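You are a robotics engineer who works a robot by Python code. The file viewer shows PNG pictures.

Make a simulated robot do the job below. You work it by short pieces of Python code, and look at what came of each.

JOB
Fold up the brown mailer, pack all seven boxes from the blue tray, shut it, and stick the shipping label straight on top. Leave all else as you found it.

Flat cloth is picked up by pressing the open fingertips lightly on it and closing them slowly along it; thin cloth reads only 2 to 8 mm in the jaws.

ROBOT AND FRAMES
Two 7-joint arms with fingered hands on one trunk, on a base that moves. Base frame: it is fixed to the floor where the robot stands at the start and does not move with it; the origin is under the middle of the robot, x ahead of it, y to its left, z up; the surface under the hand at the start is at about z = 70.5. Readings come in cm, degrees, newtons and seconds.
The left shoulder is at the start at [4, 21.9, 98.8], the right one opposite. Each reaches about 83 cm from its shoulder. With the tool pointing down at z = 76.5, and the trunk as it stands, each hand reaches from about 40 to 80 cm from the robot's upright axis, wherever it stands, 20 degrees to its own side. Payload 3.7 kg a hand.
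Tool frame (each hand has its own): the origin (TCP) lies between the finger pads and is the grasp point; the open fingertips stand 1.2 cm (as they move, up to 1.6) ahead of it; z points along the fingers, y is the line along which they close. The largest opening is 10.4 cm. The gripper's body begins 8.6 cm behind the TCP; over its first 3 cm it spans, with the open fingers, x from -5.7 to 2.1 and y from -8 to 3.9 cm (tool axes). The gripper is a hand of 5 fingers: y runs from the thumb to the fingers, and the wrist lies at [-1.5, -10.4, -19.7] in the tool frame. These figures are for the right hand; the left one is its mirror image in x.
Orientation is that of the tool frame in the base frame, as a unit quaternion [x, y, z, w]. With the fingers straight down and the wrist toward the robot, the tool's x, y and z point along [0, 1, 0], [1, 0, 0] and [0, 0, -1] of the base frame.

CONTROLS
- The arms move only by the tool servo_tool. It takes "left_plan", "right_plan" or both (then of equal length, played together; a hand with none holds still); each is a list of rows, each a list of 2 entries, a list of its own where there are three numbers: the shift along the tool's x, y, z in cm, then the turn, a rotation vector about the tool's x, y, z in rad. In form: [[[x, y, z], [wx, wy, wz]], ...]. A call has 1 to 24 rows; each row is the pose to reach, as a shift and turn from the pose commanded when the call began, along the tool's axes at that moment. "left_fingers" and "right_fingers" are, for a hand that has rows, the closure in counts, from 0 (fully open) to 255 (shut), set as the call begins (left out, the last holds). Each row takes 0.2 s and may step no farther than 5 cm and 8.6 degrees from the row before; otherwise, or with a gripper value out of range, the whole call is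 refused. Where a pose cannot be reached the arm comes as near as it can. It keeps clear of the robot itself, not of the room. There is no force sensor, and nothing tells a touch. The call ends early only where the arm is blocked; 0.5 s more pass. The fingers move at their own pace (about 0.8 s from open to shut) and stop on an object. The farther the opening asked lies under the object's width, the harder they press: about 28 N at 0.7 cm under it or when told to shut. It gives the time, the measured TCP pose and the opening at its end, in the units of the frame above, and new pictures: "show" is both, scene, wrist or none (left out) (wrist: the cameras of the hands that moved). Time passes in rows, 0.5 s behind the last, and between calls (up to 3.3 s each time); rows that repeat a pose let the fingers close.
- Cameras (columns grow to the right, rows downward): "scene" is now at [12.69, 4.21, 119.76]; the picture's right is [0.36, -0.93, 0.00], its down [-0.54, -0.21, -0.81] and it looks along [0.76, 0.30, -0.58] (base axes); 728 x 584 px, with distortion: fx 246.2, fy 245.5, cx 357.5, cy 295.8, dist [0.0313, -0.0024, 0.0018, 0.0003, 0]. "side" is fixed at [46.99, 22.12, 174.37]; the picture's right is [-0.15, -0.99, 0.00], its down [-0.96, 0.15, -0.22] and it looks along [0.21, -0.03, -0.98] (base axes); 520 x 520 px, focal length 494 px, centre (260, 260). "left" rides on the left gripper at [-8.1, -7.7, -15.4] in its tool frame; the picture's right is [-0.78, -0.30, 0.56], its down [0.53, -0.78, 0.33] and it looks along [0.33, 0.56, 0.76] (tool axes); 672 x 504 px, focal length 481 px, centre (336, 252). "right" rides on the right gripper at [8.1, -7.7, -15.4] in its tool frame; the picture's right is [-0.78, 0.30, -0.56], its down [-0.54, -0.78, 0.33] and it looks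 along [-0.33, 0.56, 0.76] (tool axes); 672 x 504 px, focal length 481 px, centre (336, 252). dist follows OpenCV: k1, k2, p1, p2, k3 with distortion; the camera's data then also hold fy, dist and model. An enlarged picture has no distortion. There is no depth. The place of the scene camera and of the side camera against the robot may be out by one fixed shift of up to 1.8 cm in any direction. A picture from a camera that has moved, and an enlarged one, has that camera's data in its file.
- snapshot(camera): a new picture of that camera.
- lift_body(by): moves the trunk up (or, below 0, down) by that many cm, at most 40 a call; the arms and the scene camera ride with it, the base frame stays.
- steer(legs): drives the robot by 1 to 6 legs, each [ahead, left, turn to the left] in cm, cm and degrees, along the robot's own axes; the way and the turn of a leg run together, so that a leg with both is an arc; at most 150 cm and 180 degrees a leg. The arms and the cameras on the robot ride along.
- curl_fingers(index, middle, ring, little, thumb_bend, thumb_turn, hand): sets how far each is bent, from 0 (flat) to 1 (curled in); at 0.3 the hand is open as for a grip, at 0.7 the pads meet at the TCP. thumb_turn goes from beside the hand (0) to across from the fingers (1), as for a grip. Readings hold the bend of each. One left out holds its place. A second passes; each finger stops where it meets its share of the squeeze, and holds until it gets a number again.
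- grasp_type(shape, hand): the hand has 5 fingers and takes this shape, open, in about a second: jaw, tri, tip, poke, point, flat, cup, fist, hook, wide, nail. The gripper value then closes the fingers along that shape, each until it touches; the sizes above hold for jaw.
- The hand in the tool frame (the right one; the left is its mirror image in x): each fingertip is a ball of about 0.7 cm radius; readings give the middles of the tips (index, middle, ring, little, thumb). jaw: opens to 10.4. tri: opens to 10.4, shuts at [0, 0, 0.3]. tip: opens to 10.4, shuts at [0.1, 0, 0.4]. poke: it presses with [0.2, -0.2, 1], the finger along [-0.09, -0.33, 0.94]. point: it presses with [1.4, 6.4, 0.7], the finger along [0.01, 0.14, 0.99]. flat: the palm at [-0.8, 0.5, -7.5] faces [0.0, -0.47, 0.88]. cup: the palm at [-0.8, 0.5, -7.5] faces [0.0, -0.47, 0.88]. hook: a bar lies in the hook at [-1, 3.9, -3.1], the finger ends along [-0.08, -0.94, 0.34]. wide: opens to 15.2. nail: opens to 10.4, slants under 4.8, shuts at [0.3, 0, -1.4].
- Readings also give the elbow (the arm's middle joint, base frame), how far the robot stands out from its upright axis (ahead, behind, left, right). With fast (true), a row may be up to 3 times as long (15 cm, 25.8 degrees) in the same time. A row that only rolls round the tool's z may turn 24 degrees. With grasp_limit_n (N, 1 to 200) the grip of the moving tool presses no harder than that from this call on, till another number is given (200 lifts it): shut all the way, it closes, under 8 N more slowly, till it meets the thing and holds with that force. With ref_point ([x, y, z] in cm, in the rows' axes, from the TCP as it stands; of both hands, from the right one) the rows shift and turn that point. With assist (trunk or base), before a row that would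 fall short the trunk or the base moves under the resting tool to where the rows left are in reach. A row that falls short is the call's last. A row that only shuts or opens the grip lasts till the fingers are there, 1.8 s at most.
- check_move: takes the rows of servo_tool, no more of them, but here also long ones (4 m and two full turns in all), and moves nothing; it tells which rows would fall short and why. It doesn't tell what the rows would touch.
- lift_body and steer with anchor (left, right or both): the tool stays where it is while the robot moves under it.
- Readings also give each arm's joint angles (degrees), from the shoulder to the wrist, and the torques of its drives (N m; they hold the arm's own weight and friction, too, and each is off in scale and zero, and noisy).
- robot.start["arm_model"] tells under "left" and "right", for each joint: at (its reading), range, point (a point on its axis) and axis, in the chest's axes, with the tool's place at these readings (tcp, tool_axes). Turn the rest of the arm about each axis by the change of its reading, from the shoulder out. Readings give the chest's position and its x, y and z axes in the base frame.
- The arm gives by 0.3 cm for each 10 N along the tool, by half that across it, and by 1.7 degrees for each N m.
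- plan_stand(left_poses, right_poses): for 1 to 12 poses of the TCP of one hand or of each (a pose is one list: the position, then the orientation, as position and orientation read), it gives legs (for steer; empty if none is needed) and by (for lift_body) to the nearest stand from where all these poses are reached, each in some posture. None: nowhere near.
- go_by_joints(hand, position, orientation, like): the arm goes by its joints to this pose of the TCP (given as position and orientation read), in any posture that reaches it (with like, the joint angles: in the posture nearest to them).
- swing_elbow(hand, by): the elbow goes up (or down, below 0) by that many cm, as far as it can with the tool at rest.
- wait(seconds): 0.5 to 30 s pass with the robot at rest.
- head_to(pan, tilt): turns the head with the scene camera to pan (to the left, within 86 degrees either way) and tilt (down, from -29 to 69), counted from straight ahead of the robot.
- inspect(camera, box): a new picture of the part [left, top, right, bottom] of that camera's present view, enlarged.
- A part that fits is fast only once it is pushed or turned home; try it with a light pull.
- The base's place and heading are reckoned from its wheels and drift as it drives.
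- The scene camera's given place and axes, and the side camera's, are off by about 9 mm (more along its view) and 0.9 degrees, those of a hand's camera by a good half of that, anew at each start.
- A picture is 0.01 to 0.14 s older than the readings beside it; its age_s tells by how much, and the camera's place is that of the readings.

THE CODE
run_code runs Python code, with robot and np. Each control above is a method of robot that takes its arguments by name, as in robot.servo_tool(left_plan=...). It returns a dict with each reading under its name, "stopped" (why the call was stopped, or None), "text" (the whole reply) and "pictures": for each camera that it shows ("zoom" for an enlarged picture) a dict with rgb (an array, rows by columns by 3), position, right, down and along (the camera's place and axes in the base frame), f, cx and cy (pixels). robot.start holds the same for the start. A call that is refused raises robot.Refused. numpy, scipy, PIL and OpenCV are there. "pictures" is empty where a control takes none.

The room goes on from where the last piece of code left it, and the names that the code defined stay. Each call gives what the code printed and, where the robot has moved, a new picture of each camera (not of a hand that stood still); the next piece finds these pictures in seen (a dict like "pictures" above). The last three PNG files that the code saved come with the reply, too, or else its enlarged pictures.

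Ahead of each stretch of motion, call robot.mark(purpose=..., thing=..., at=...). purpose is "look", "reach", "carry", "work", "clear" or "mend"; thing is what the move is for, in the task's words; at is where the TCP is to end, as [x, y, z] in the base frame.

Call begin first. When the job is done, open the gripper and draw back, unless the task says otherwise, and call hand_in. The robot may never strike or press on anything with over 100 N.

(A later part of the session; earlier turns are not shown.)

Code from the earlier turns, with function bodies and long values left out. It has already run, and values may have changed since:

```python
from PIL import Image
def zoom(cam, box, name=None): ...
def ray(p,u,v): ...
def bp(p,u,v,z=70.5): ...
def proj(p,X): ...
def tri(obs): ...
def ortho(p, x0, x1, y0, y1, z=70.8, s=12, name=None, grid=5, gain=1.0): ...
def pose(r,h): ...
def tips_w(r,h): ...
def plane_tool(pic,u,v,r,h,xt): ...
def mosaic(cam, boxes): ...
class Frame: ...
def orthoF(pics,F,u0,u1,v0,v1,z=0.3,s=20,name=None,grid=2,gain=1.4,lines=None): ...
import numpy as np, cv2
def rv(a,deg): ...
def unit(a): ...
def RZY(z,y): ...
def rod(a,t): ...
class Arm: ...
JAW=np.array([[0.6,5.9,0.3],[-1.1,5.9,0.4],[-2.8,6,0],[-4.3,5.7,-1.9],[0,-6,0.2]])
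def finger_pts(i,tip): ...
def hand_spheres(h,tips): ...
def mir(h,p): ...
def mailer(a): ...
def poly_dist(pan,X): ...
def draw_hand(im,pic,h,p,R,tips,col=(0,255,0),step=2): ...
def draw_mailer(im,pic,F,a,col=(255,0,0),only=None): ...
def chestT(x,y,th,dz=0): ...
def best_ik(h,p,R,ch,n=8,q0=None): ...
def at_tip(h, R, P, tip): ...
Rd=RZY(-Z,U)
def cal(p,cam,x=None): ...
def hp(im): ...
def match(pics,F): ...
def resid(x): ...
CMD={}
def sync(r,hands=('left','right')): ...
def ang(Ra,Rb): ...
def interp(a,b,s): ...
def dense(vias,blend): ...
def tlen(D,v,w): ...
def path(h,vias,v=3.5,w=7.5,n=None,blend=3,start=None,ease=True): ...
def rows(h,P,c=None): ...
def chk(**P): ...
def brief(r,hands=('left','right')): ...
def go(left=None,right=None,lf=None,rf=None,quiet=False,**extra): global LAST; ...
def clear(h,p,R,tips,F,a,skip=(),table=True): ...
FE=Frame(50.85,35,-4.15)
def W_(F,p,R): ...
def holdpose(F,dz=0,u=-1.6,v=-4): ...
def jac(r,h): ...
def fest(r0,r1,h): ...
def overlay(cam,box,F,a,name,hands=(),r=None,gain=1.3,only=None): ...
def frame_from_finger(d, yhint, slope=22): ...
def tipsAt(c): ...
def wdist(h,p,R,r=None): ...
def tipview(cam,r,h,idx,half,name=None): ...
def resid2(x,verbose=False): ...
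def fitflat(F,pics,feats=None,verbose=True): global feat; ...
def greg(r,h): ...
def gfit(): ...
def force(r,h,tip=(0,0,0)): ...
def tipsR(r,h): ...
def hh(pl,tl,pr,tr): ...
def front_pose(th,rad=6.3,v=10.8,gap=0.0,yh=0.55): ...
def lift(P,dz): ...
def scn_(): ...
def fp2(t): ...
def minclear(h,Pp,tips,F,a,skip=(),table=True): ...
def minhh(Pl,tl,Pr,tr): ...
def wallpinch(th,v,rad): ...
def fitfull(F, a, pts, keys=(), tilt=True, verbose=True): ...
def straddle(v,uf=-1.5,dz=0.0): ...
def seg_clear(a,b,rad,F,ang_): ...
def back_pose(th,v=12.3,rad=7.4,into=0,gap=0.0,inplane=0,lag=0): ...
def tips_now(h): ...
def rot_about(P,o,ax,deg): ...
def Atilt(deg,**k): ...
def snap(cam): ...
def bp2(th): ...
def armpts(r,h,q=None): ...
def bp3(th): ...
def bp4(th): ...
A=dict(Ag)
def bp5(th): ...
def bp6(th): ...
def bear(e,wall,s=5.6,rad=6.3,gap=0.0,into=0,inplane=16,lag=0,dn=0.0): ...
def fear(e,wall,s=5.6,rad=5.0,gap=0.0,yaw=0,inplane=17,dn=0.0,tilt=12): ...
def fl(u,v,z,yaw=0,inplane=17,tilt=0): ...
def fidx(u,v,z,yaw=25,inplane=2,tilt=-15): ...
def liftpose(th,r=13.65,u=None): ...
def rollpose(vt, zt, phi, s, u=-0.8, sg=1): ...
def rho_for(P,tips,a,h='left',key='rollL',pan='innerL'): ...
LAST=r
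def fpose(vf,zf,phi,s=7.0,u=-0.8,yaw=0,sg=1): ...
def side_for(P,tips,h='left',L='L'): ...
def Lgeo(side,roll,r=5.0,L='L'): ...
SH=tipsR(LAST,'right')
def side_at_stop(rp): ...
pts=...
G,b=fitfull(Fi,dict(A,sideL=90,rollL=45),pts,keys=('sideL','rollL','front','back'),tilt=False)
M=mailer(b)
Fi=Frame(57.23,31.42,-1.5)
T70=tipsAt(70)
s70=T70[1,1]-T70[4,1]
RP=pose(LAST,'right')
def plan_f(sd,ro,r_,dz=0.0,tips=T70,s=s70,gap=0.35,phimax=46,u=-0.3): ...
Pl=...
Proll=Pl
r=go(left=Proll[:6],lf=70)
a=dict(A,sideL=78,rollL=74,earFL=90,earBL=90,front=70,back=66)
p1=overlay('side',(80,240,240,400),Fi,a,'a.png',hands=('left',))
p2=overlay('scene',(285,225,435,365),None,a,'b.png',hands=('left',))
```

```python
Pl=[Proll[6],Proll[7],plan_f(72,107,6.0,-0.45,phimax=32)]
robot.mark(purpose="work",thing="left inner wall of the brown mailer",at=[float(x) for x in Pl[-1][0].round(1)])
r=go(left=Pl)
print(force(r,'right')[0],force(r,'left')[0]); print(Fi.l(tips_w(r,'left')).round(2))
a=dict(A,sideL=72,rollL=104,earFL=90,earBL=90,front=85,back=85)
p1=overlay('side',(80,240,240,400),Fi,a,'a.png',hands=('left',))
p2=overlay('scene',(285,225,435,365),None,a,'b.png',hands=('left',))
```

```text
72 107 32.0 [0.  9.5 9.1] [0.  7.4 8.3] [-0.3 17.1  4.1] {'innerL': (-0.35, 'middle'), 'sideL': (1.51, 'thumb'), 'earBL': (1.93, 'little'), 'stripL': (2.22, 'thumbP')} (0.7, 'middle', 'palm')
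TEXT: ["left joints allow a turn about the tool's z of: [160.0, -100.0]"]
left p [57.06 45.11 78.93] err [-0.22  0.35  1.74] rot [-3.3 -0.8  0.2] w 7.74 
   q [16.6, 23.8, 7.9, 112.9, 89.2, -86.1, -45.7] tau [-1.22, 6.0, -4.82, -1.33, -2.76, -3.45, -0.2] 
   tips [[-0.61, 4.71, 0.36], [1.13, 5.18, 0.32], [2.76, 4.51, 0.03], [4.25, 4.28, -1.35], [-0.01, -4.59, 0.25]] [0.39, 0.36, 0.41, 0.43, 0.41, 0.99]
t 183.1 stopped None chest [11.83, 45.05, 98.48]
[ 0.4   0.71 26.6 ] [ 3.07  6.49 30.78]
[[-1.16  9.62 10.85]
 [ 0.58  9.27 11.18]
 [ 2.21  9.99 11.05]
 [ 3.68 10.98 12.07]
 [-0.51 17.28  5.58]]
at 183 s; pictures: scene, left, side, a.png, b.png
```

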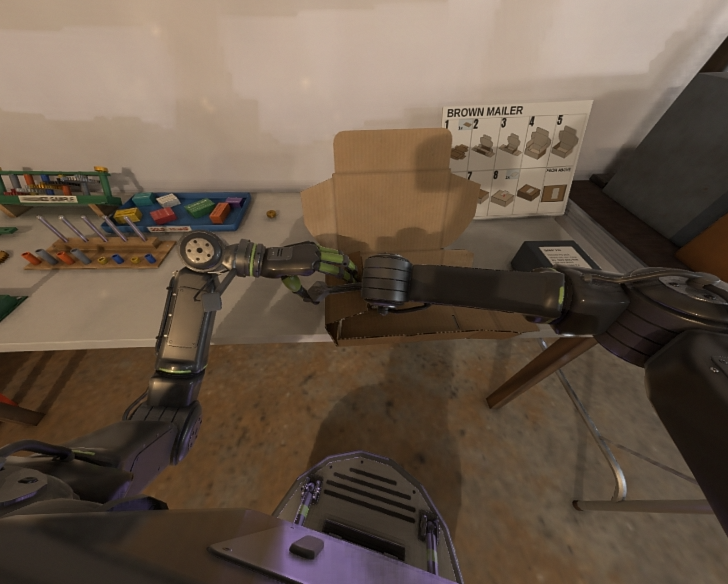

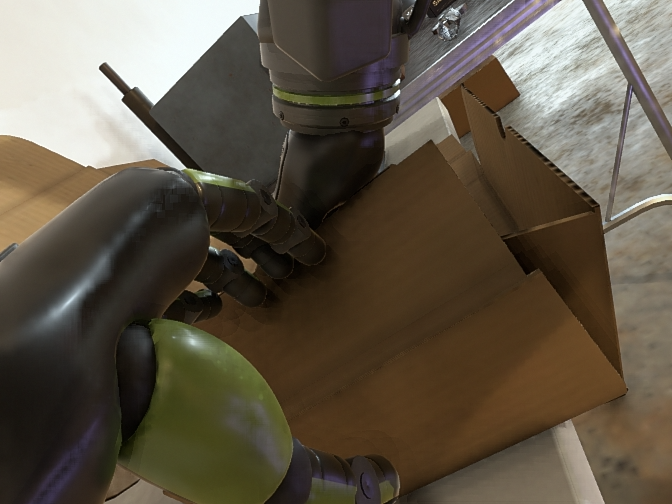

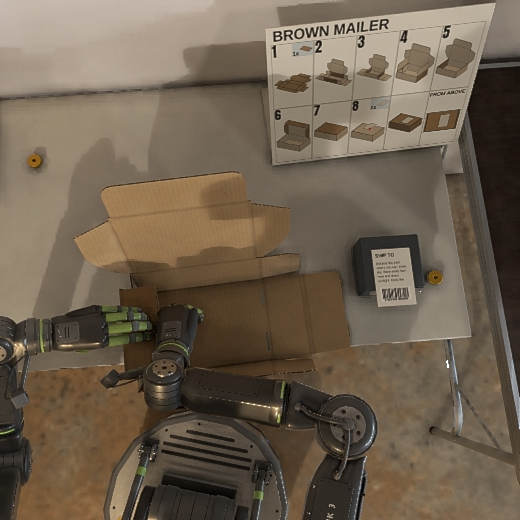

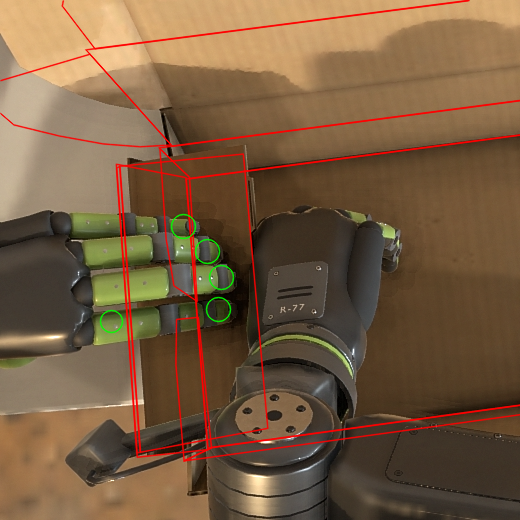

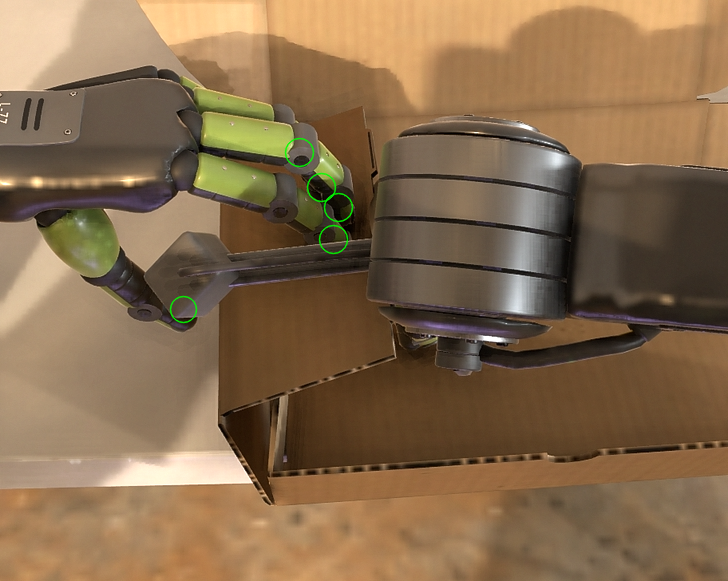

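```python
pr=snap('right'); Image.fromarray(np.clip(pr['rgb']*1.5,0,255).astype(np.uint8)).save('a.png')
p3=overlay('left',(250,110,450,260),None,A,'b.png',gain=2.0)
p4=overlay('side',(125,280,195,350),None,A,'c.png',gain=1.8)
```

```text
at 183 s; pictures: a.png, b.png, c.png
```

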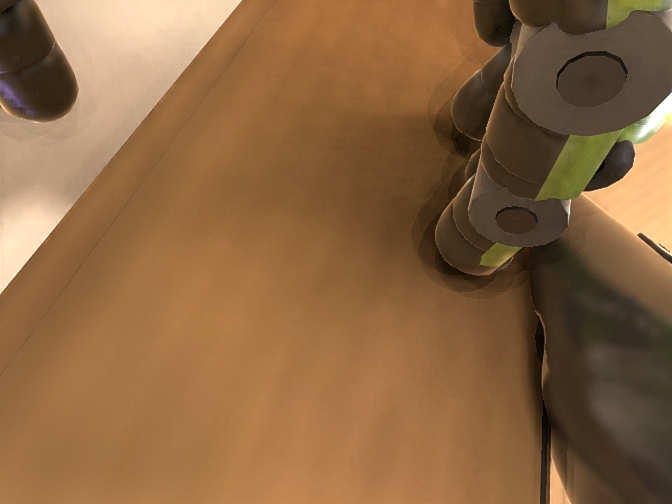

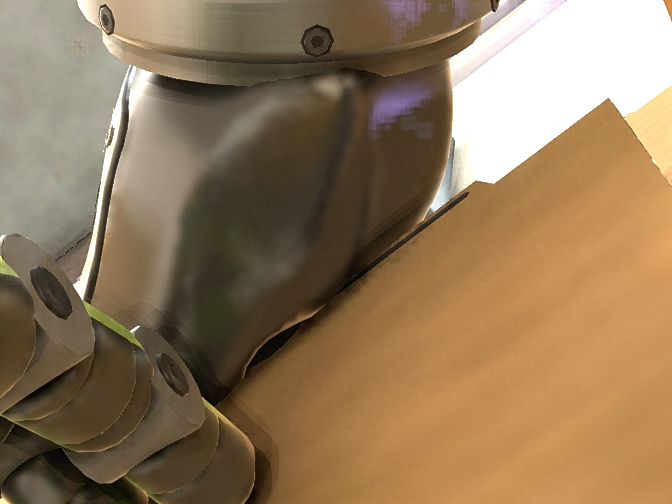

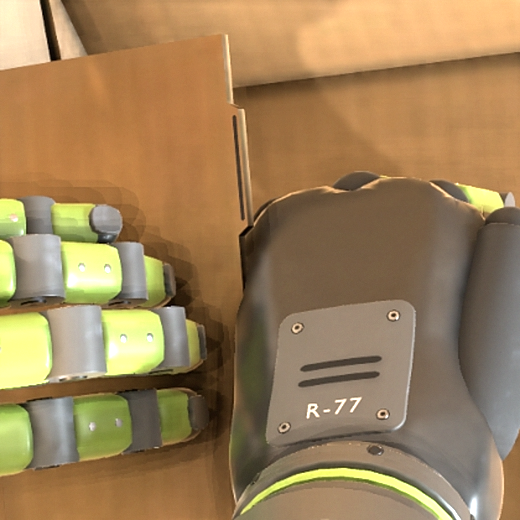

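```python
pts=[(p1,'innerL',(8.15,29.45),(245,146)),(p1,'sideL',(8.75,21.25),(127,159)),(p1,'back',(16.55,13.05),(165,108)),
(p2,'innerL',(8.15,29.45),(364,106)),(p2,'innerL',(-8.15,29.45),(397,356)),(p2,'sideL',(-8.75,21.25),(220,421)),(p2,'front',(-16.4,13.05),(270,473)),(p2,'back',(16.55,-13.05),(698,99)),(p2,'base',(-8.65,13.35),(270,503))]
G,b=fitfull(Fi,dict(A,sideL=74,rollL=90),pts,keys=('sideL','rollL','front','back'),tilt=False)
A.update({k:float(b[k]) for k in ('sideL','rollL','front','back')}); A.update(earFL=90,earBL=94)
M=mailer(A)
for n in ('sideL','innerL'): print(n,M[n]['P'].round(2).tolist())
Rh=Fi.R@Rd
LP=pose(LAST,'left'); TL=tipsR(LAST,'left')
# right: out of the box (shut), then open on the way to the straddle
Pa=path('right',[lift(CMD['right'],1.7),(Fi.w([0.3,2.6,3.2]),Rh),(Fi.w([-3.0,2.4,10.2]),Rh)],v=2.6,blend=0.8)
Pb=path('right',[(Fi.w([-7.6,3.0,10.4]),Rh),(Fi.w([-7.4,3.5,6.0]),Rh)],v=2.2,blend=1.2,start=Pa[-1])
Pc=path('right',[(Fi.w([-3.3,3.5,6.2]),Rh)],v=1.4,start=Pb[-1])
for P in Pa: print(Fi.l(P[0]).round(1),clear('right',*P,SH,Fi,A),hh(LP,TL,P,SH))
for P in Pb+Pc: print(Fi.l(P[0]).round(1),clear('right',*P,JAW,Fi,A),hh(LP,TL,P,JAW))
for w in (85,90,95,100): print(w,clear('right',*Pc[-1],JAW,Fi,dict(A,front=w)).get('front'))
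_=chk(right=Pa+Pb+Pc)
```

```text
{'x': 57.21, 'y': 31.45, 'th': -1.45, 'sideL': 78.79, 'rollL': 82.07, 'front': 69.43, 'back': 64.26} res [0.14 0.17 0.44 0.17 0.07 0.23 0.04 0.25 0.13]
sideL [[-8.75, 13.35, 0.13], [8.75, 13.35, 0.13], [8.75, 14.89, 7.88], [-8.75, 14.89, 7.88]]
innerL [[-8.5, 14.59, 8.4], [8.5, 14.59, 8.4], [8.15, 7.41, 10.89], [-8.15, 7.41, 10.89]]
[0.5 4.6 1.4] {'innerL': (-0.66, 'palm'), 'base': (0.07, 'index'), 'table': (0.33, 'index')} (0.7, 'middle', 'palm')
[0.4 3.2 2.8] {'innerL': (1.38, 'palm'), 'base': (1.49, 'index'), 'table': (1.75, 'index')} (2.8, 'middle', 'palm')
[-0.5  2.6  4.9] {} (4.1, 'middle', 'palm')
[-1.6  2.5  7.1] {} (4.4, 'middle', 'indexP')
[-2.5  2.4  9.1] {} (4.7, 'middle', 'indexM')
[-3.   2.4 10.2] {} (5.0, 'middle', 'indexM')
[-3.9  2.5 10.2] {'front': (2.2, 'thumb')} (4.7, 'middle', 'indexM')
[-5.4  2.7 10.3] {'front': (1.89, 'thumb')} (4.5, 'middle', 'index')
[-7.2  3.  10.1] {'front': (2.32, 'thumb')} (4.6, 'index', 'index')
[-7.5  3.2  8.4] {'front': (1.47, 'thumb')} (4.3, 'index', 'indexM')
[-7.4  3.4  6.9] {'front': (1.08, 'thumb'), 'innerL': (2.24, 'indexP')} (4.1, 'index', 'indexM')
[-7.4  3.5  6. ] {'front': (0.84, 'thumbP'), 'innerL': (2.09, 'indexP')} (4.0, 'index', 'indexP')
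[-6.8  3.5  6. ] {'front': (0.32, 'thumb'), 'innerL': (2.09, 'indexP')} (3.9, 'index', 'indexP')
[-5.9  3.5  6.1] {'front': (-0.59, 'thumb'), 'innerL': (2.09, 'indexP')} (3.8, 'index', 'indexP')
[-4.8  3.5  6.1] {'front': (-0.8, 'thumb'), 'innerL': (2.1, 'indexP')} (3.5, 'middle', 'indexP')
[-3.9  3.5  6.2] {'front': (0.1, 'thumb'), 'innerL': (2.1, 'indexP')} (3.4, 'middle', 'indexP')
[-3.3  3.5  6.2] {'front': (0.62, 'thumb'), 'innerL': (2.1, 'indexP')} (3.4, 'middle', 'indexP')
85 (-0.81, 'thumb')
90 (-0.53, 'thumb')
95 (0.11, 'thumbP')
100 (0.73, 'thumbP')
every row is in reach
right fingertips at the last pose, as now bent (base frame): [[53.8, 35.6, 76.4], [54.1, 33.9, 76.3], [54.2, 32.3, 76.6], [54.4, 30.7, 77.8], [54.0, 34.7, 76.6]]
at 183 s; pictures: scene, side
```

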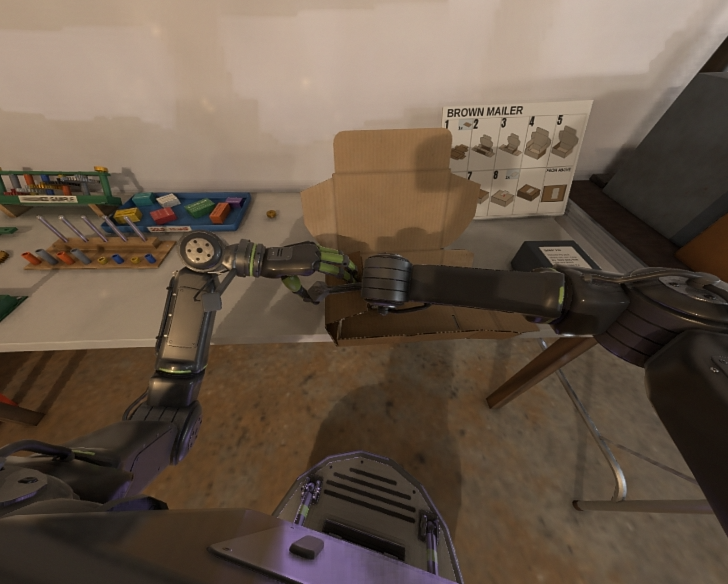

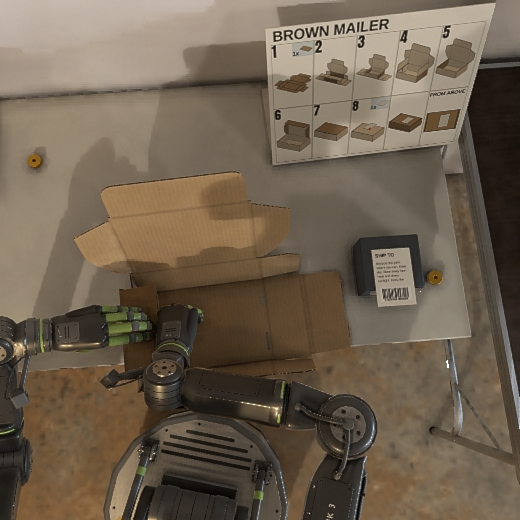

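```python
Pl=[lift(CMD['left'],0.6),lift(CMD['left'],1.1)]
robot.mark(purpose="reach",thing="front wall of the brown mailer",at=[float(x) for x in Pa[-1][0].round(1)])
r=go(left=Pl,right=[CMD['right']]+Pa)
print(force(r,'left')[0]); print(Fi.l(tips_w(r,'left')).round(2))
p1=overlay('side',(80,240,240,400),Fi,A,'a.png',hands=('left',))
p2=overlay('scene',(285,225,435,365),Fi,A,'b.png',hands=('left',))
```

```text
TEXT: ["left joints allow a turn about the tool's z of: [160.0, -100.0]", "right joints allow a turn about the tool's z of: [320.0, -50.0]"]
left p [57.32 44.66 78.5 ] err [ 0.04 -0.1   0.21] rot [-0.4 -0.   0.1] w 7.3 
   q [17.7, 24.5, 6.3, 113.4, 87.5, -87.0, -43.4] tau [11.39, 5.69, 2.38, 4.28, 0.16, 0.42, -0.01] 
   tips [[-0.55, 4.56, 0.35], [1.11, 4.13, 0.4], [2.76, 4.51, 0.03], [4.2, 4.38, -1.31], [-0.01, -4.59, 0.25]] [0.41, 0.44, 0.41, 0.43, 0.41, 0.99]
right p [54.26 33.8  80.31] err [-0.03 -0.1  -0.39] rot [ 0.2 -0.2  0.2] w 0.0 
   q [87.5, 18.8, -84.1, 114.6, -126.3, 86.5, -103.5] tau [12.82, -1.27, 7.52, -1.95, -0.74, -0.26, 0.08] 
   tips [[0.67, 0.15, 0.3], [-1.23, 0.19, 0.24], [-2.7, 0.34, 0.01], [-4.24, 0.64, -1.23], [-0.24, 0.2, -0.01]] [0.71, 0.71, 0.71, 0.71, 0.76, 1.0]
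t 185.1 stopped None chest [12.32, 44.92, 98.59]
[-0.82 -0.    2.59]
[[-0.8   9.2  10.15]
 [ 0.86  9.54  9.88]
 [ 2.51  9.42 10.39]
 [ 3.94 10.25 11.46]
 [-0.27 16.98  5.33]]
at 185 s; pictures: scene, right, left, side, a.png, b.png
```

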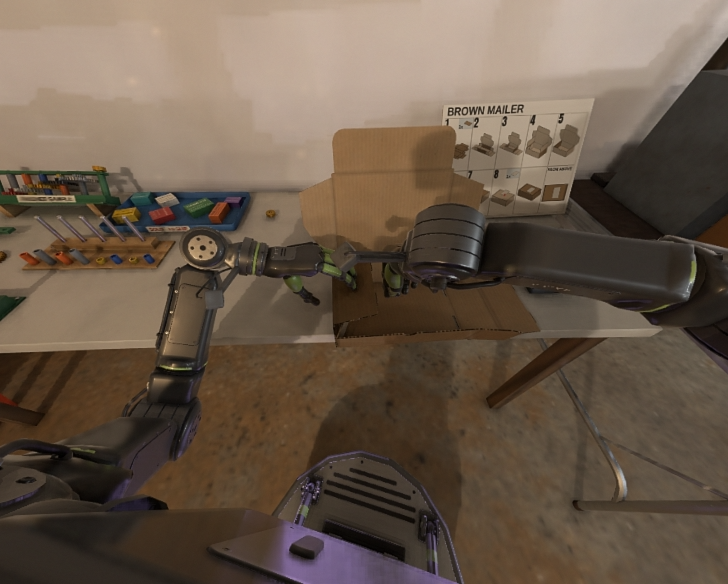

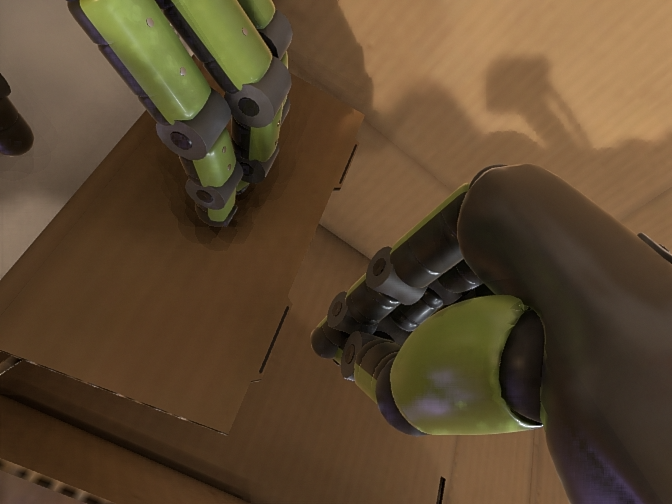

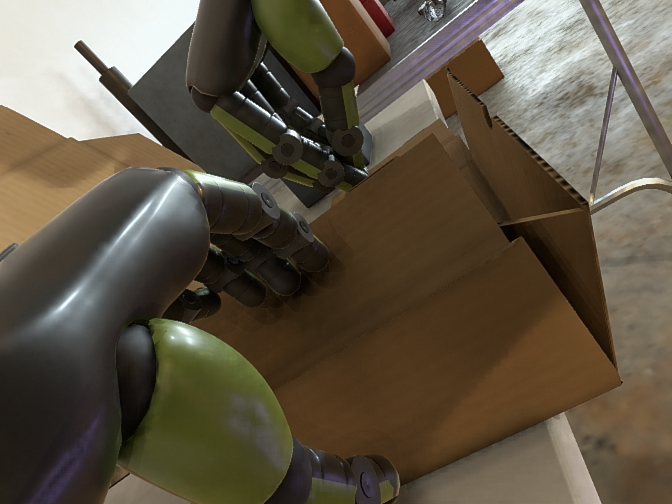

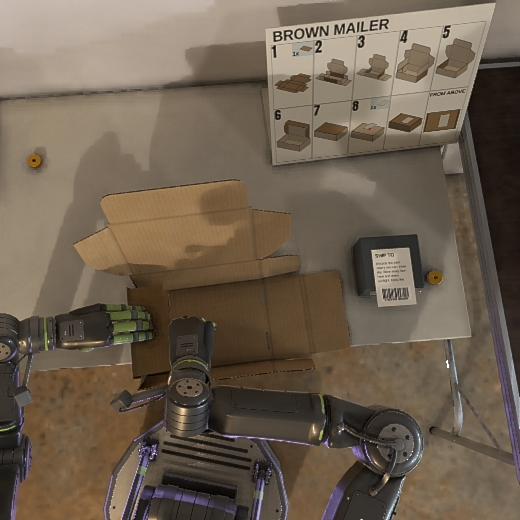

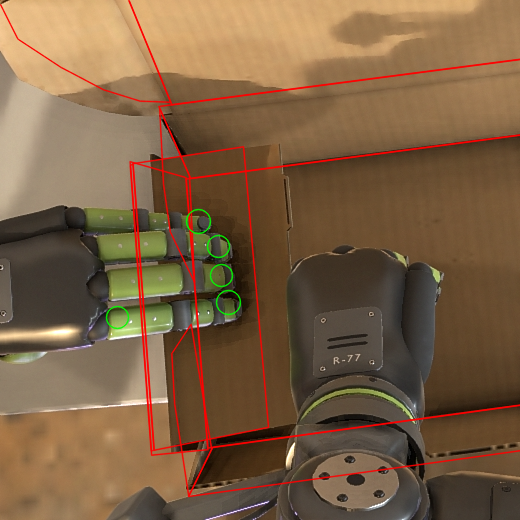

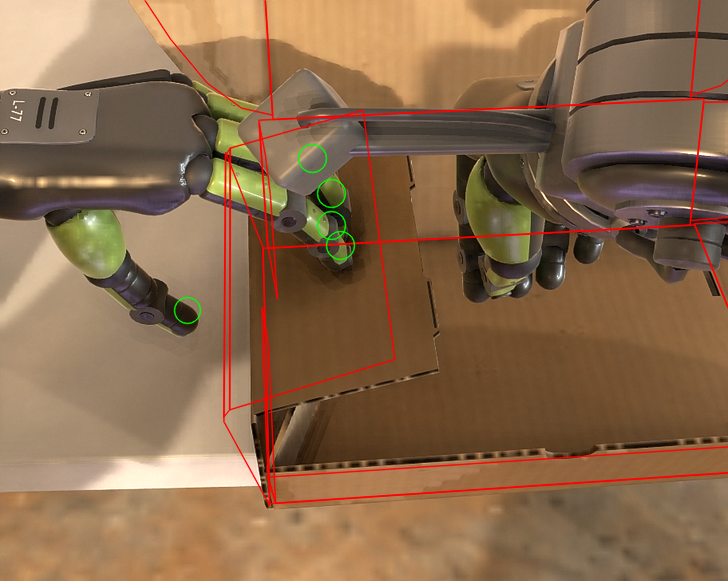

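```python
p1=cal(zoom('side',(105,255,235,395),'a.png'),'side')
p2=cal(zoom('scene',(315,265,405,355),'b.png'),'scene')
p3=cal(zoom('left',(400,60,672,420),'c.png'),'left')
```

```text
at 185 s; pictures: a.png, b.png, c.png
```

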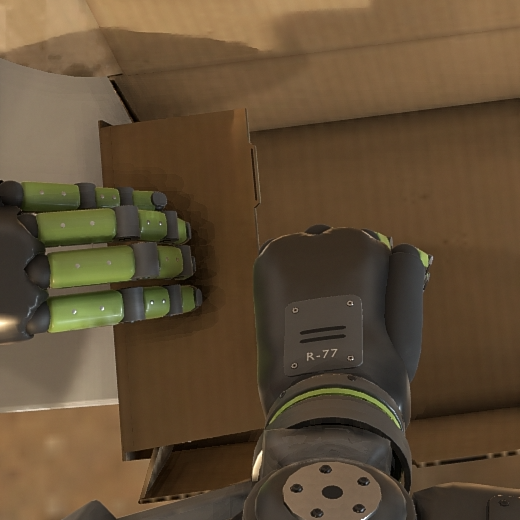

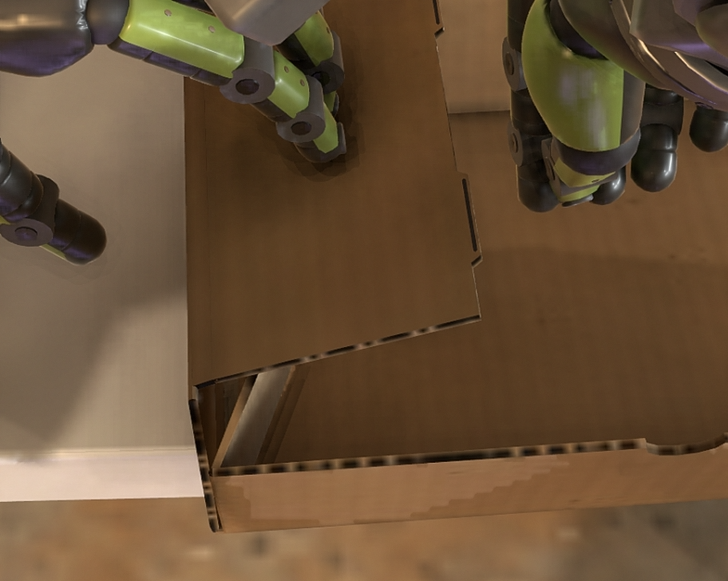

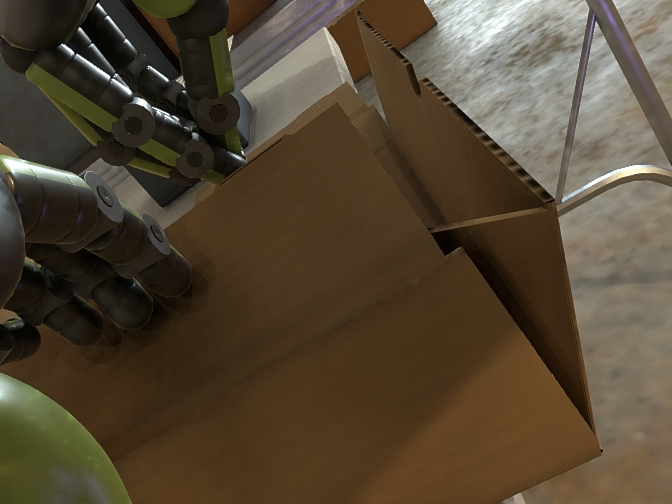

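```python
pts=[(p1,'innerL',(8.15,29.45),(246,108)),(p1,'sideL',(8.75,21.25),(100,121)),(p1,'sideL',(-8.75,21.25),(124,460)),(p1,'back',(16.55,13.05),(109,77)),(p1,'front',(-16.4,13.05),(139,501)),
(p2,'innerL',(-8.15,29.45),(481,318)),(p2,'sideL',(-8.75,21.25),(193,400)),(p2,'front',(-16.4,13.05),(215,472)),(p2,'base',(-8.65,13.35),(215,531))]
G,b=fitfull(Fi,dict(A,sideL=87,rollL=80),pts,keys=('sideL','rollL','front','back'),tilt=False)
A.update({k:float(b[k]) for k in ('sideL','rollL','front','back')})
def earfit(ear,p,px,G,b,rng=range(60,160)):
    best=[]
    for e in rng:
        m=mailer(dict(b,**{ear:e}))[ear]; s=np.linspace(0,1,40)[:,None]; L=m['P'][4]*(1-s)+m['P'][3]*s
        best.append((round(np.linalg.norm(proj(p,G.w(L))-px,axis=1).min(),1),e))
    return min(best)
print(earfit('earFL',p1,(157,449),G,b),earfit('earFL',p2,(250,378),G,b),earfit('earBL',p1,(135,121),G,b))
M=mailer(A)
for n in ('sideL','innerL'): print(n,M[n]['P'].round(2).tolist())
print(G.l(tips_w(LAST,'left')).round(2))
```

```text
{'x': 57.17, 'y': 31.37, 'th': -1.8, 'sideL': 89.16, 'rollL': 80.94, 'front': 72.43, 'back': 69.99} res [0.14 0.16 0.08 0.03 0.12 0.16 0.28 0.12 0.24]
(np.float64(1.2), 115) (np.float64(2.3), 114) (np.float64(1.1), 117)
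sideL [[-8.75, 13.35, 0.13], [8.75, 13.35, 0.13], [8.75, 13.47, 8.03], [-8.75, 13.47, 8.03]]
innerL [[-8.5, 13.08, 8.49], [8.5, 13.08, 8.49], [8.15, 5.6, 9.8], [-8.15, 5.6, 9.8]]
[[-0.8   9.25 10.15]
 [ 0.86  9.6   9.88]
 [ 2.51  9.49 10.39]
 [ 3.95 10.33 11.46]
 [-0.3  17.03  5.33]]
at 185 s; pictures: none, as the robot has not moved
```

```python
Fi=Frame(57.2,31.4,-1.6); A.update(earFL=115,earBL=117); RP=pose(LAST,'right')
Pl=[plan_f(89,81,4.8,-0.15,phimax=32),plan_f(89,81,5.7,-0.3,phimax=31),plan_f(89,81,5.9,-0.9,phimax=29),plan_f(89,81,5.9,-1.5,phimax=27)]
Pr_=[(Fi.w([-3.0,1.2,10.2]),Fi.R@Rd),(Fi.w([-3.0,0.8,10.2]),Fi.R@Rd)]
robot.mark(purpose="work",thing="left inner wall of the brown mailer",at=[float(x) for x in Pl[-1][0].round(1)])
r=go(left=Pl,right=Pr_)
print(force(r,'left')[0]); print(Fi.l(tips_w(r,'left')).round(2))
p1=overlay('side',(105,255,235,395),Fi,A,'a.png',hands=('left',))
p2=overlay('scene',(315,265,405,355),Fi,A,'b.png',hands=('left',))
```

```text
89 81 32.0 [ 0.   8.5 10.2] [0.  5.2 9.9] [-0.3 16.2  5.4] {'innerL': (-0.07, 'middle'), 'earBL': (1.81, 'ring'), 'sideL': (1.89, 'thumb')} (4.0, 'middleM', 'indexP')
89 81 31.0 [ 0.   7.6 10.3] [0.  5.2 9.9] [-0.3 15.4  5.6] {'innerL': (-0.22, 'middle'), 'sideL': (1.08, 'thumb'), 'stripL': (2.11, 'thumb'), 'earBL': (2.21, 'ring')} (3.2, 'middleM', 'indexP')
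89 81 29.0 [ 0.   7.4 10.4] [0.  5.2 9.9] [-0.3 15.3  5.3] {'innerL': (-0.82, 'middle'), 'sideL': (1.04, 'thumb'), 'earBL': (1.99, 'ring'), 'stripL': (2.19, 'thumb')} (3.0, 'middleM', 'indexM')
89 81 27.0 [ 0.   7.4 10.4] [0.  5.2 9.9] [-0.3 15.4  5. ] {'innerL': (-0.83, 'index'), 'sideL': (1.18, 'thumb'), 'earBL': (1.73, 'ring'), 'stripL': (2.43, 'thumb')} (3.0, 'middleM', 'indexM')
TEXT: ["left joints allow a turn about the tool's z of: [160.0, -100.0]", "right joints allow a turn about the tool's z of: [320.0, -50.0]"]
left p [57.15 42.9  78.51] err [-0.07  0.02  0.76] rot [-1.4 -0.3  0.2] w 7.57 
   q [21.1, 24.5, 1.2, 113.9, 82.8, -87.0, -39.7] tau [7.08, 4.34, -0.9, 2.1, -0.62, -1.29, -0.08] 
   tips [[-0.55, 4.56, 0.35], [1.13, 4.73, 0.33], [2.76, 4.51, 0.03], [4.2, 4.44, -1.31], [-0.01, -4.59, 0.25]] [0.41, 0.39, 0.41, 0.42, 0.41, 0.99]
right p [54.06 32.25 80.57] err [-0.16 -0.03 -0.13] rot [ 0.2 -0.2 -0.2] w 0.0 
   q [87.4, 21.5, -84.0, 115.5, -126.0, 85.9, -104.5] tau [12.57, -2.53, 7.36, -1.78, -0.67, -0.21, 0.06] 
   tips [[0.67, 0.15, 0.3], [-1.23, 0.19, 0.24], [-2.7, 0.34, 0.01], [-4.24, 0.64, -1.23], [-0.24, 0.2, -0.01]] [0.71, 0.71, 0.71, 0.71, 0.76, 1.0]
t 186.7 stopped None chest [12.07, 45.03, 98.43]
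[ 1.97  3.1  14.49]
[[-0.92  7.31  9.87]
 [ 0.76  7.18  9.97]
 [ 2.39  7.52 10.14]
 [ 3.82  8.22 11.3 ]
 [-0.38 15.41  5.61]]
at 187 s; pictures: scene, right, left, side, a.png, b.png
```

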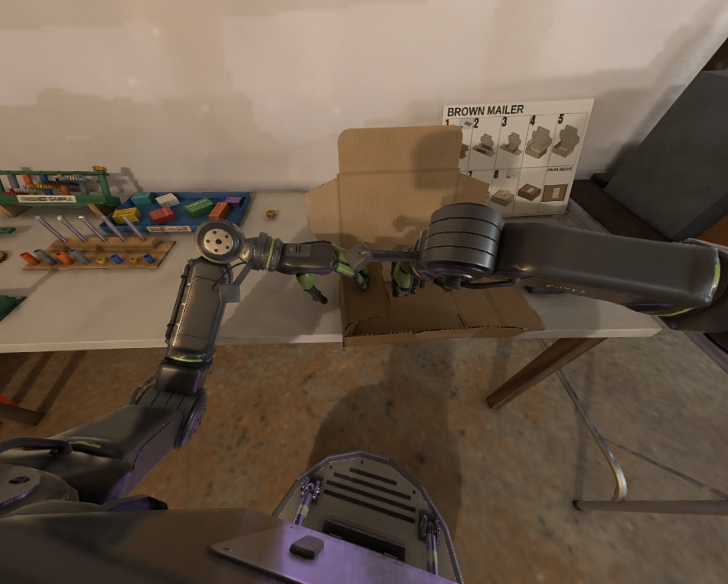

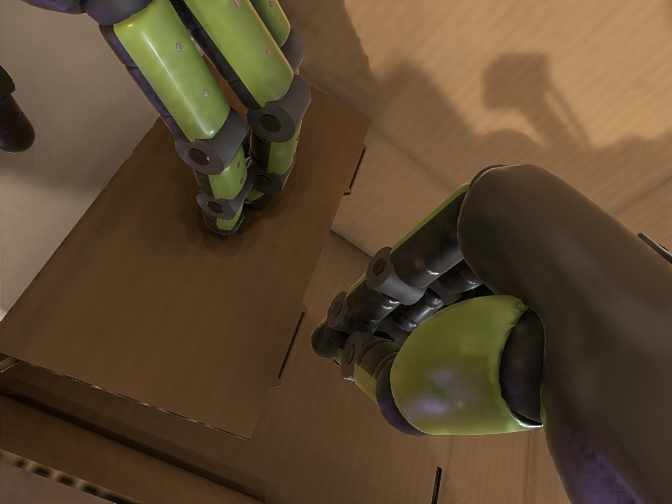

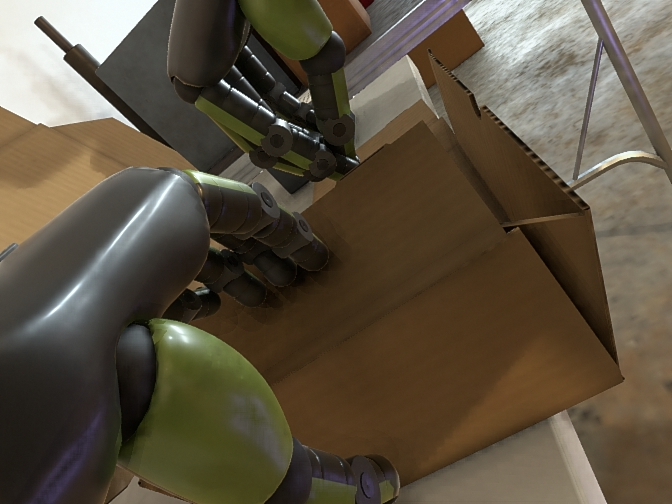

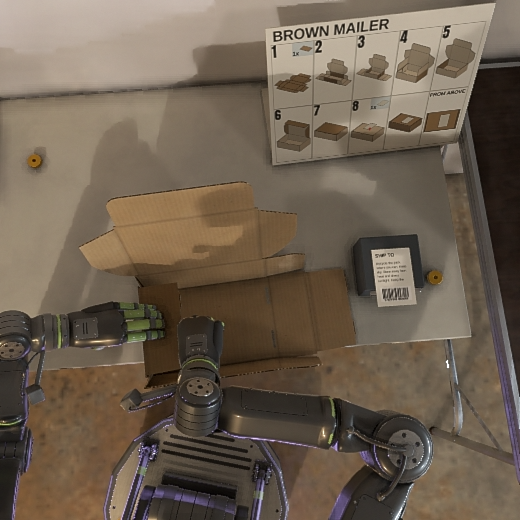

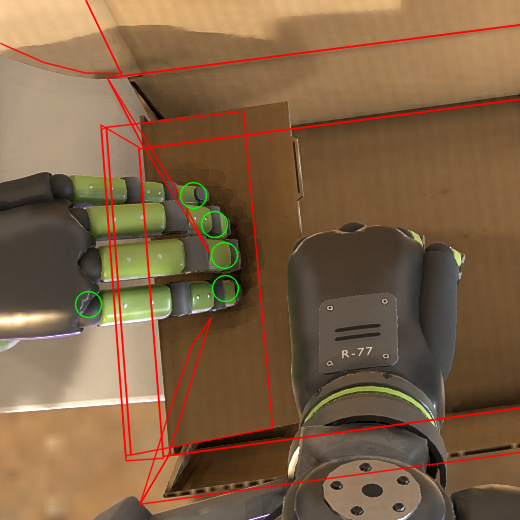

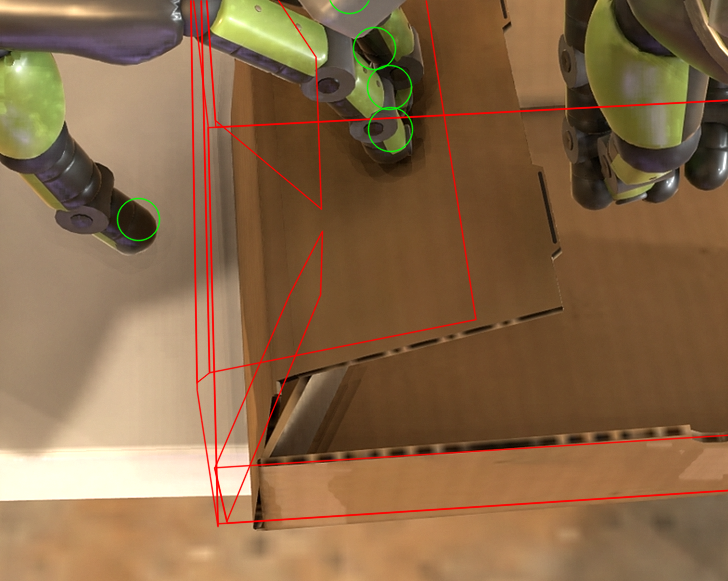

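```python
pts=[(p1,'innerL',(8.15,29.45),(289,102)),(p1,'sideL',(8.75,21.25),(142,120)),(p1,'sideL',(-8.75,21.25),(170,454)),(p1,'back',(16.55,13.05),(129,79)),(p1,'front',(-16.4,13.05),(165,495)),
(p2,'innerL',(-8.15,29.45),(563,309)),(p2,'sideL',(-8.75,21.25),(275,396)),(p2,'front',(-16.4,13.05),(260,460)),(p2,'base',(-8.65,13.35),(257,528))]
G,b=fitfull(Fi,dict(A,sideL=95,rollL=80),pts,keys=('sideL','rollL','front','back'),tilt=False)
A.update({k:float(b[k]) for k in ('sideL','rollL','front','back')}); Fi=G
print(earfit('earFL',p1,(187,447),G,b),earfit('earFL',p2,(308,375),G,b),earfit('earBL',p1,(160,116),G,b))
M=mailer(A)
for n in ('sideL','innerL'): print(n,M[n]['P'].round(2).tolist())
print(G.l(tips_w(LAST,'left')).round(2), G.l(pose(LAST,'right')[0]).round(2), FE.l(G.w([-8.65,0,0])))
Rh=Fi.R@Rd; LP=pose(LAST,'left'); TL=tipsR(LAST,'left')
for cnt in (0,60,110):
  T=tipsAt(cnt)
  for u in (-9.5,-8.5,-7.5,-6.5):
    P=(Fi.w([u,-0.5,1.5]),Rh)
    ok=[w for w in range(60,100,2) if clear('right',*P,T,Fi,dict(A,front=w)).get('front',(9,))[0]>0]
    print(cnt,u,'fingers u',round(u+T[1,1],1),ok[:1],ok[-1:],clear('right',*P,T,Fi,dict(A,front=86)),hh(LP,TL,P,T))
```

```text
{'x': 57.17, 'y': 30.16, 'th': -1.32, 'sideL': 96.88, 'rollL': 71.71, 'front': 74.27, 'back': 71.51} res [0.18 0.07 0.09 0.   0.08 0.12 0.25 0.08 0.18]
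(np.float64(1.0), 122) (np.float64(2.0), 122) (np.float64(0.9), 124)
sideL [[-8.75, 13.35, 0.13], [8.75, 13.35, 0.13], [8.75, 12.4, 7.97], [-8.75, 12.4, 7.97]]
innerL [[-8.5, 12.0, 8.41], [8.5, 12.0, 8.41], [8.15, 4.55, 9.92], [-8.15, 4.55, 9.92]]
[[-0.89  8.56  9.87]
 [ 0.79  8.41  9.97]
 [ 2.42  8.74 10.14]
 [ 3.85  9.44 11.3 ]
 [-0.31 16.65  5.61]] [-3.16  2.01 10.07] [-1.98 -4.79  0.  ]
0 -9.5 fingers u -3.6 [66] [98] {'base': (0.14, 'middle'), 'table': (0.4, 'middle'), 'front': (1.0, 'palm')} (8.3, 'index', 'indexP')
0 -8.5 fingers u -2.6 [76] [98] {'base': (0.14, 'middle'), 'table': (0.4, 'middle'), 'front': (0.98, 'thumbMC')} (7.8, 'index', 'indexP')
0 -7.5 fingers u -1.6 [86] [98] {'base': (0.14, 'middle'), 'front': (0.21, 'thumbMC'), 'table': (0.4, 'middle')} (7.3, 'index', 'palm')
0 -6.5 fingers u -0.6 [92] [98] {'front': (-0.59, 'thumbMC'), 'base': (0.14, 'middle'), 'table': (0.4, 'middle')} (6.9, 'index', 'palm')
60 -9.5 fingers u -4.8 [66] [98] {'base': (0.14, 'middle'), 'table': (0.4, 'middle'), 'front': (1.0, 'palm')} (8.2, 'index', 'indexP')
60 -8.5 fingers u -3.8 [76] [98] {'base': (0.14, 'middle'), 'table': (0.4, 'middle'), 'front': (0.94, 'thumbMC')} (7.8, 'index', 'indexP')
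60 -7.5 fingers u -2.8 [86] [98] {'base': (0.14, 'middle'), 'front': (0.14, 'thumbMC'), 'table': (0.4, 'middle')} (7.3, 'index', 'palm')
60 -6.5 fingers u -1.8 [94] [98] {'front': (-0.66, 'thumbMC'), 'base': (0.14, 'middle'), 'table': (0.4, 'middle')} (6.9, 'index', 'palm')
110 -9.5 fingers u -5.8 [68] [98] {'base': (0.14, 'middle'), 'table': (0.4, 'middle'), 'front': (1.0, 'palm')} (8.3, 'index', 'indexP')
110 -8.5 fingers u -4.8 [78] [98] {'base': (0.14, 'middle'), 'table': (0.4, 'middle'), 'front': (0.84, 'thumbMC')} (7.8, 'index', 'indexP')
110 -7.5 fingers u -3.8 [88] [98] {'front': (0.0, 'thumbMC'), 'base': (0.14, 'middle'), 'table': (0.4, 'middle')} (7.3, 'index', 'palm')
110 -6.5 fingers u -2.8 [94] [98] {'front': (-0.83, 'thumbMC'), 'base': (0.14, 'middle'), 'table': (0.4, 'middle')} (6.9, 'index', 'palm')
at 187 s; pictures: none, as the robot has not moved
```

```python
A.update(earFL=122,earBL=124)
Pa=path('right',[(Fi.w([-5,-0.3,10.3]),Rh),(Fi.w([-10.0,-0.6,10.0]),Rh)],v=2.0,blend=1)
robot.mark(purpose="reach",thing="front wall of the brown mailer",at=[float(x) for x in Pa[-1][0].round(1)])
r=go(right=Pa,rf=0,grasp_limit_n=200)
if r['right_gripper_width']>8:
    HS=(Fi.w([-8.0,-0.6,0.35]),Rh)
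    Pb=path('right',[(Fi.w([-10.1,-0.6,2.2]),Rh),(Fi.w([-8.0,-0.6,1.9]),Rh)],v=2.4,blend=1)+[lift(HS,0.9),HS]
    robot.mark(purpose="work",thing="front wall of the brown mailer",at=[float(x) for x in HS[0].round(1)])
    r=go(right=Pb)
    print(force(r,'left')[0],force(r,'right',(-1,6,0.3))[0]); print(Fi.l(tips_w(r,'left')).round(2))
p1=overlay('side',(105,255,245,395),Fi,A,'a.png',hands=('left',))
p2=overlay('scene',(315,255,415,355),Fi,A,'b.png',hands=('left',))
```

```text
TEXT: ["right joints allow a turn about the tool's z of: [310.0, -50.0]"]
right p [47.   29.91 80.39] err [-0.16  0.12 -0.11] rot [ 0.2 -0.3  0. ] w 9.91 
   q [87.1, 30.1, -83.6, 131.8, -125.6, 90.0, -98.6] tau [10.98, -2.14, 7.22, -2.27, -0.75, -0.13, -0.03] 
   tips [[0.54, 5.77, 0.32], [-1.08, 5.86, 0.43], [-2.67, 5.92, 0.02], [-4.31, 5.65, -1.94], [-0.01, -5.94, 0.22]] [0.3, 0.3, 0.3, 0.31, 0.33, 0.97]
t 189.0 stopped None chest [12.02, 44.99, 98.43]
TEXT: ["right joints allow a turn about the tool's z of: [300.0, -50.0]"]
right p [49.21 29.83 71.52] err [0.05 0.08 0.67] rot [-0.1 -2.4 -0.1] w 9.79 
   q [77.1, 29.6, -93.6, 126.4, -143.8, 81.9, -97.8] tau [4.86, -0.25, 1.97, -1.31, 0.96, 0.04, 0.03] 
   tips [[0.54, 5.77, 0.32], [-1.05, 5.87, 0.26], [-2.67, 5.92, 0.02], [-4.31, 5.65, -1.94], [0.06, -5.93, 0.2]] [0.3, 0.31, 0.3, 0.31, 0.33, 0.97]
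t 191.1 stopped None chest [11.86, 44.91, 98.48]
[ 4.21 -1.64 15.73] [-8.43 -0.98 20.04]
[[-1.    8.57 10.07]
 [ 0.76  8.53 10.03]
 [ 2.3   8.77 10.36]
 [ 3.88  9.47 11.57]
 [-0.43 16.65  5.78]]
at 191 s; pictures: scene, right, side, a.png, b.png
```

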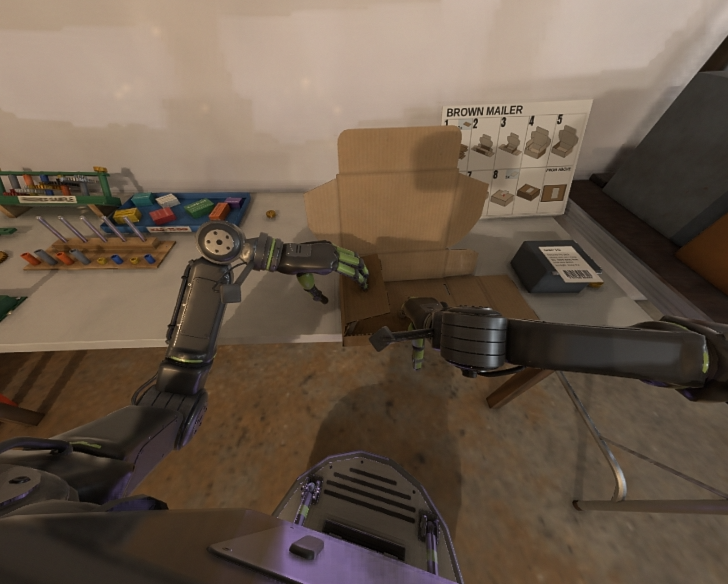

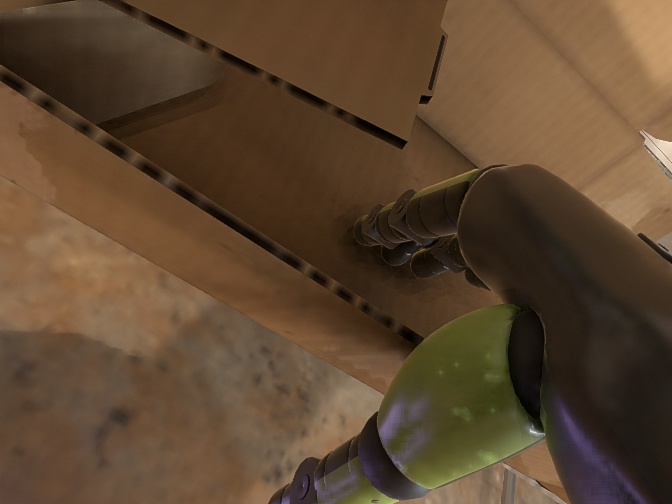

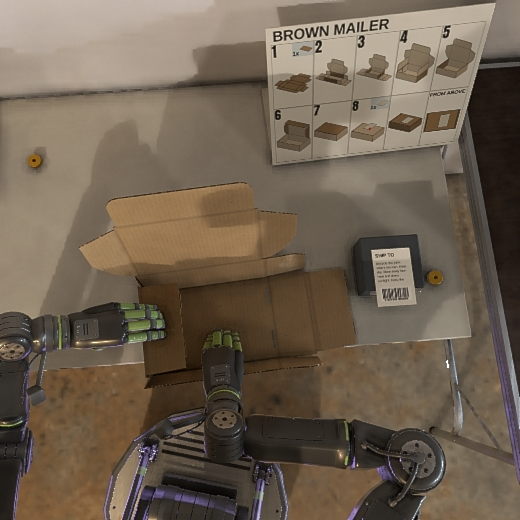

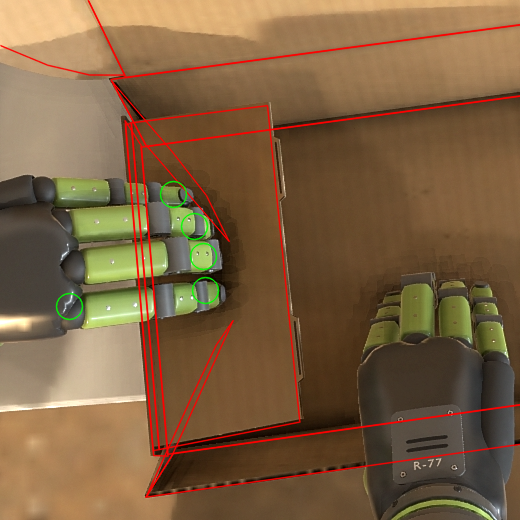

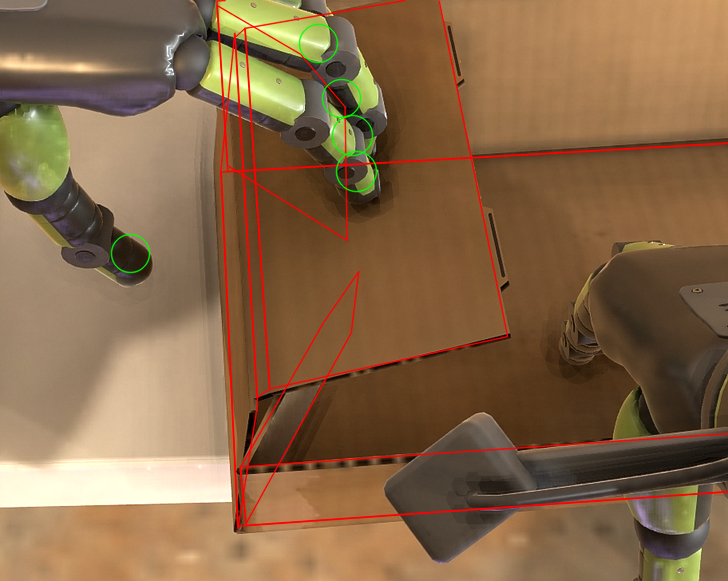

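```python
c0=CMD['left']
Pl=[(c0[0]+Fi.R@np.array([0,dv,dz]),c0[1]) for dv,dz in [(0.6,0.15),(1.2,0.3),(1.8,0.4)]]
robot.mark(purpose="mend",thing="left side wall of the brown mailer",at=[float(x) for x in Pl[-1][0].round(1)])
r=go(left=Pl)
print(force(r,'left')[0]); print(Fi.l(tips_w(r,'left')).round(2))
p1=overlay('side',(105,255,245,395),Fi,A,'a.png',hands=('left',))
p2=overlay('scene',(315,255,415,355),Fi,A,'b.png',hands=('left',))
```

```text
TEXT: ["left joints allow a turn about the tool's z of: [160.0, -100.0]"]
left p [56.95 44.49 78.83] err [-0.31 -0.19  0.68] rot [-0.7 -0.3 -0.1] w 7.24 
   q [20.3, 26.3, 3.1, 114.2, 84.9, -88.4, -40.0] tau [10.93, 6.18, 2.06, 2.76, -0.21, -0.06, -0.03] 
   tips [[-0.55, 4.56, 0.35], [1.02, 4.0, 0.39], [2.76, 4.51, 0.03], [4.35, 4.47, -1.35], [-0.01, -4.59, 0.25]] [0.41, 0.44, 0.41, 0.42, 0.41, 0.99]
t 192.4 stopped None chest [11.85, 44.91, 98.47]
[-0.74 -0.82  5.44]
[[-1.14 10.12 10.13]
 [ 0.43 10.59  9.85]
 [ 2.17 10.29 10.41]
 [ 3.76 10.96 11.62]
 [-0.53 18.27  5.98]]
at 192 s; pictures: scene, right, left, side, a.png, b.png
```

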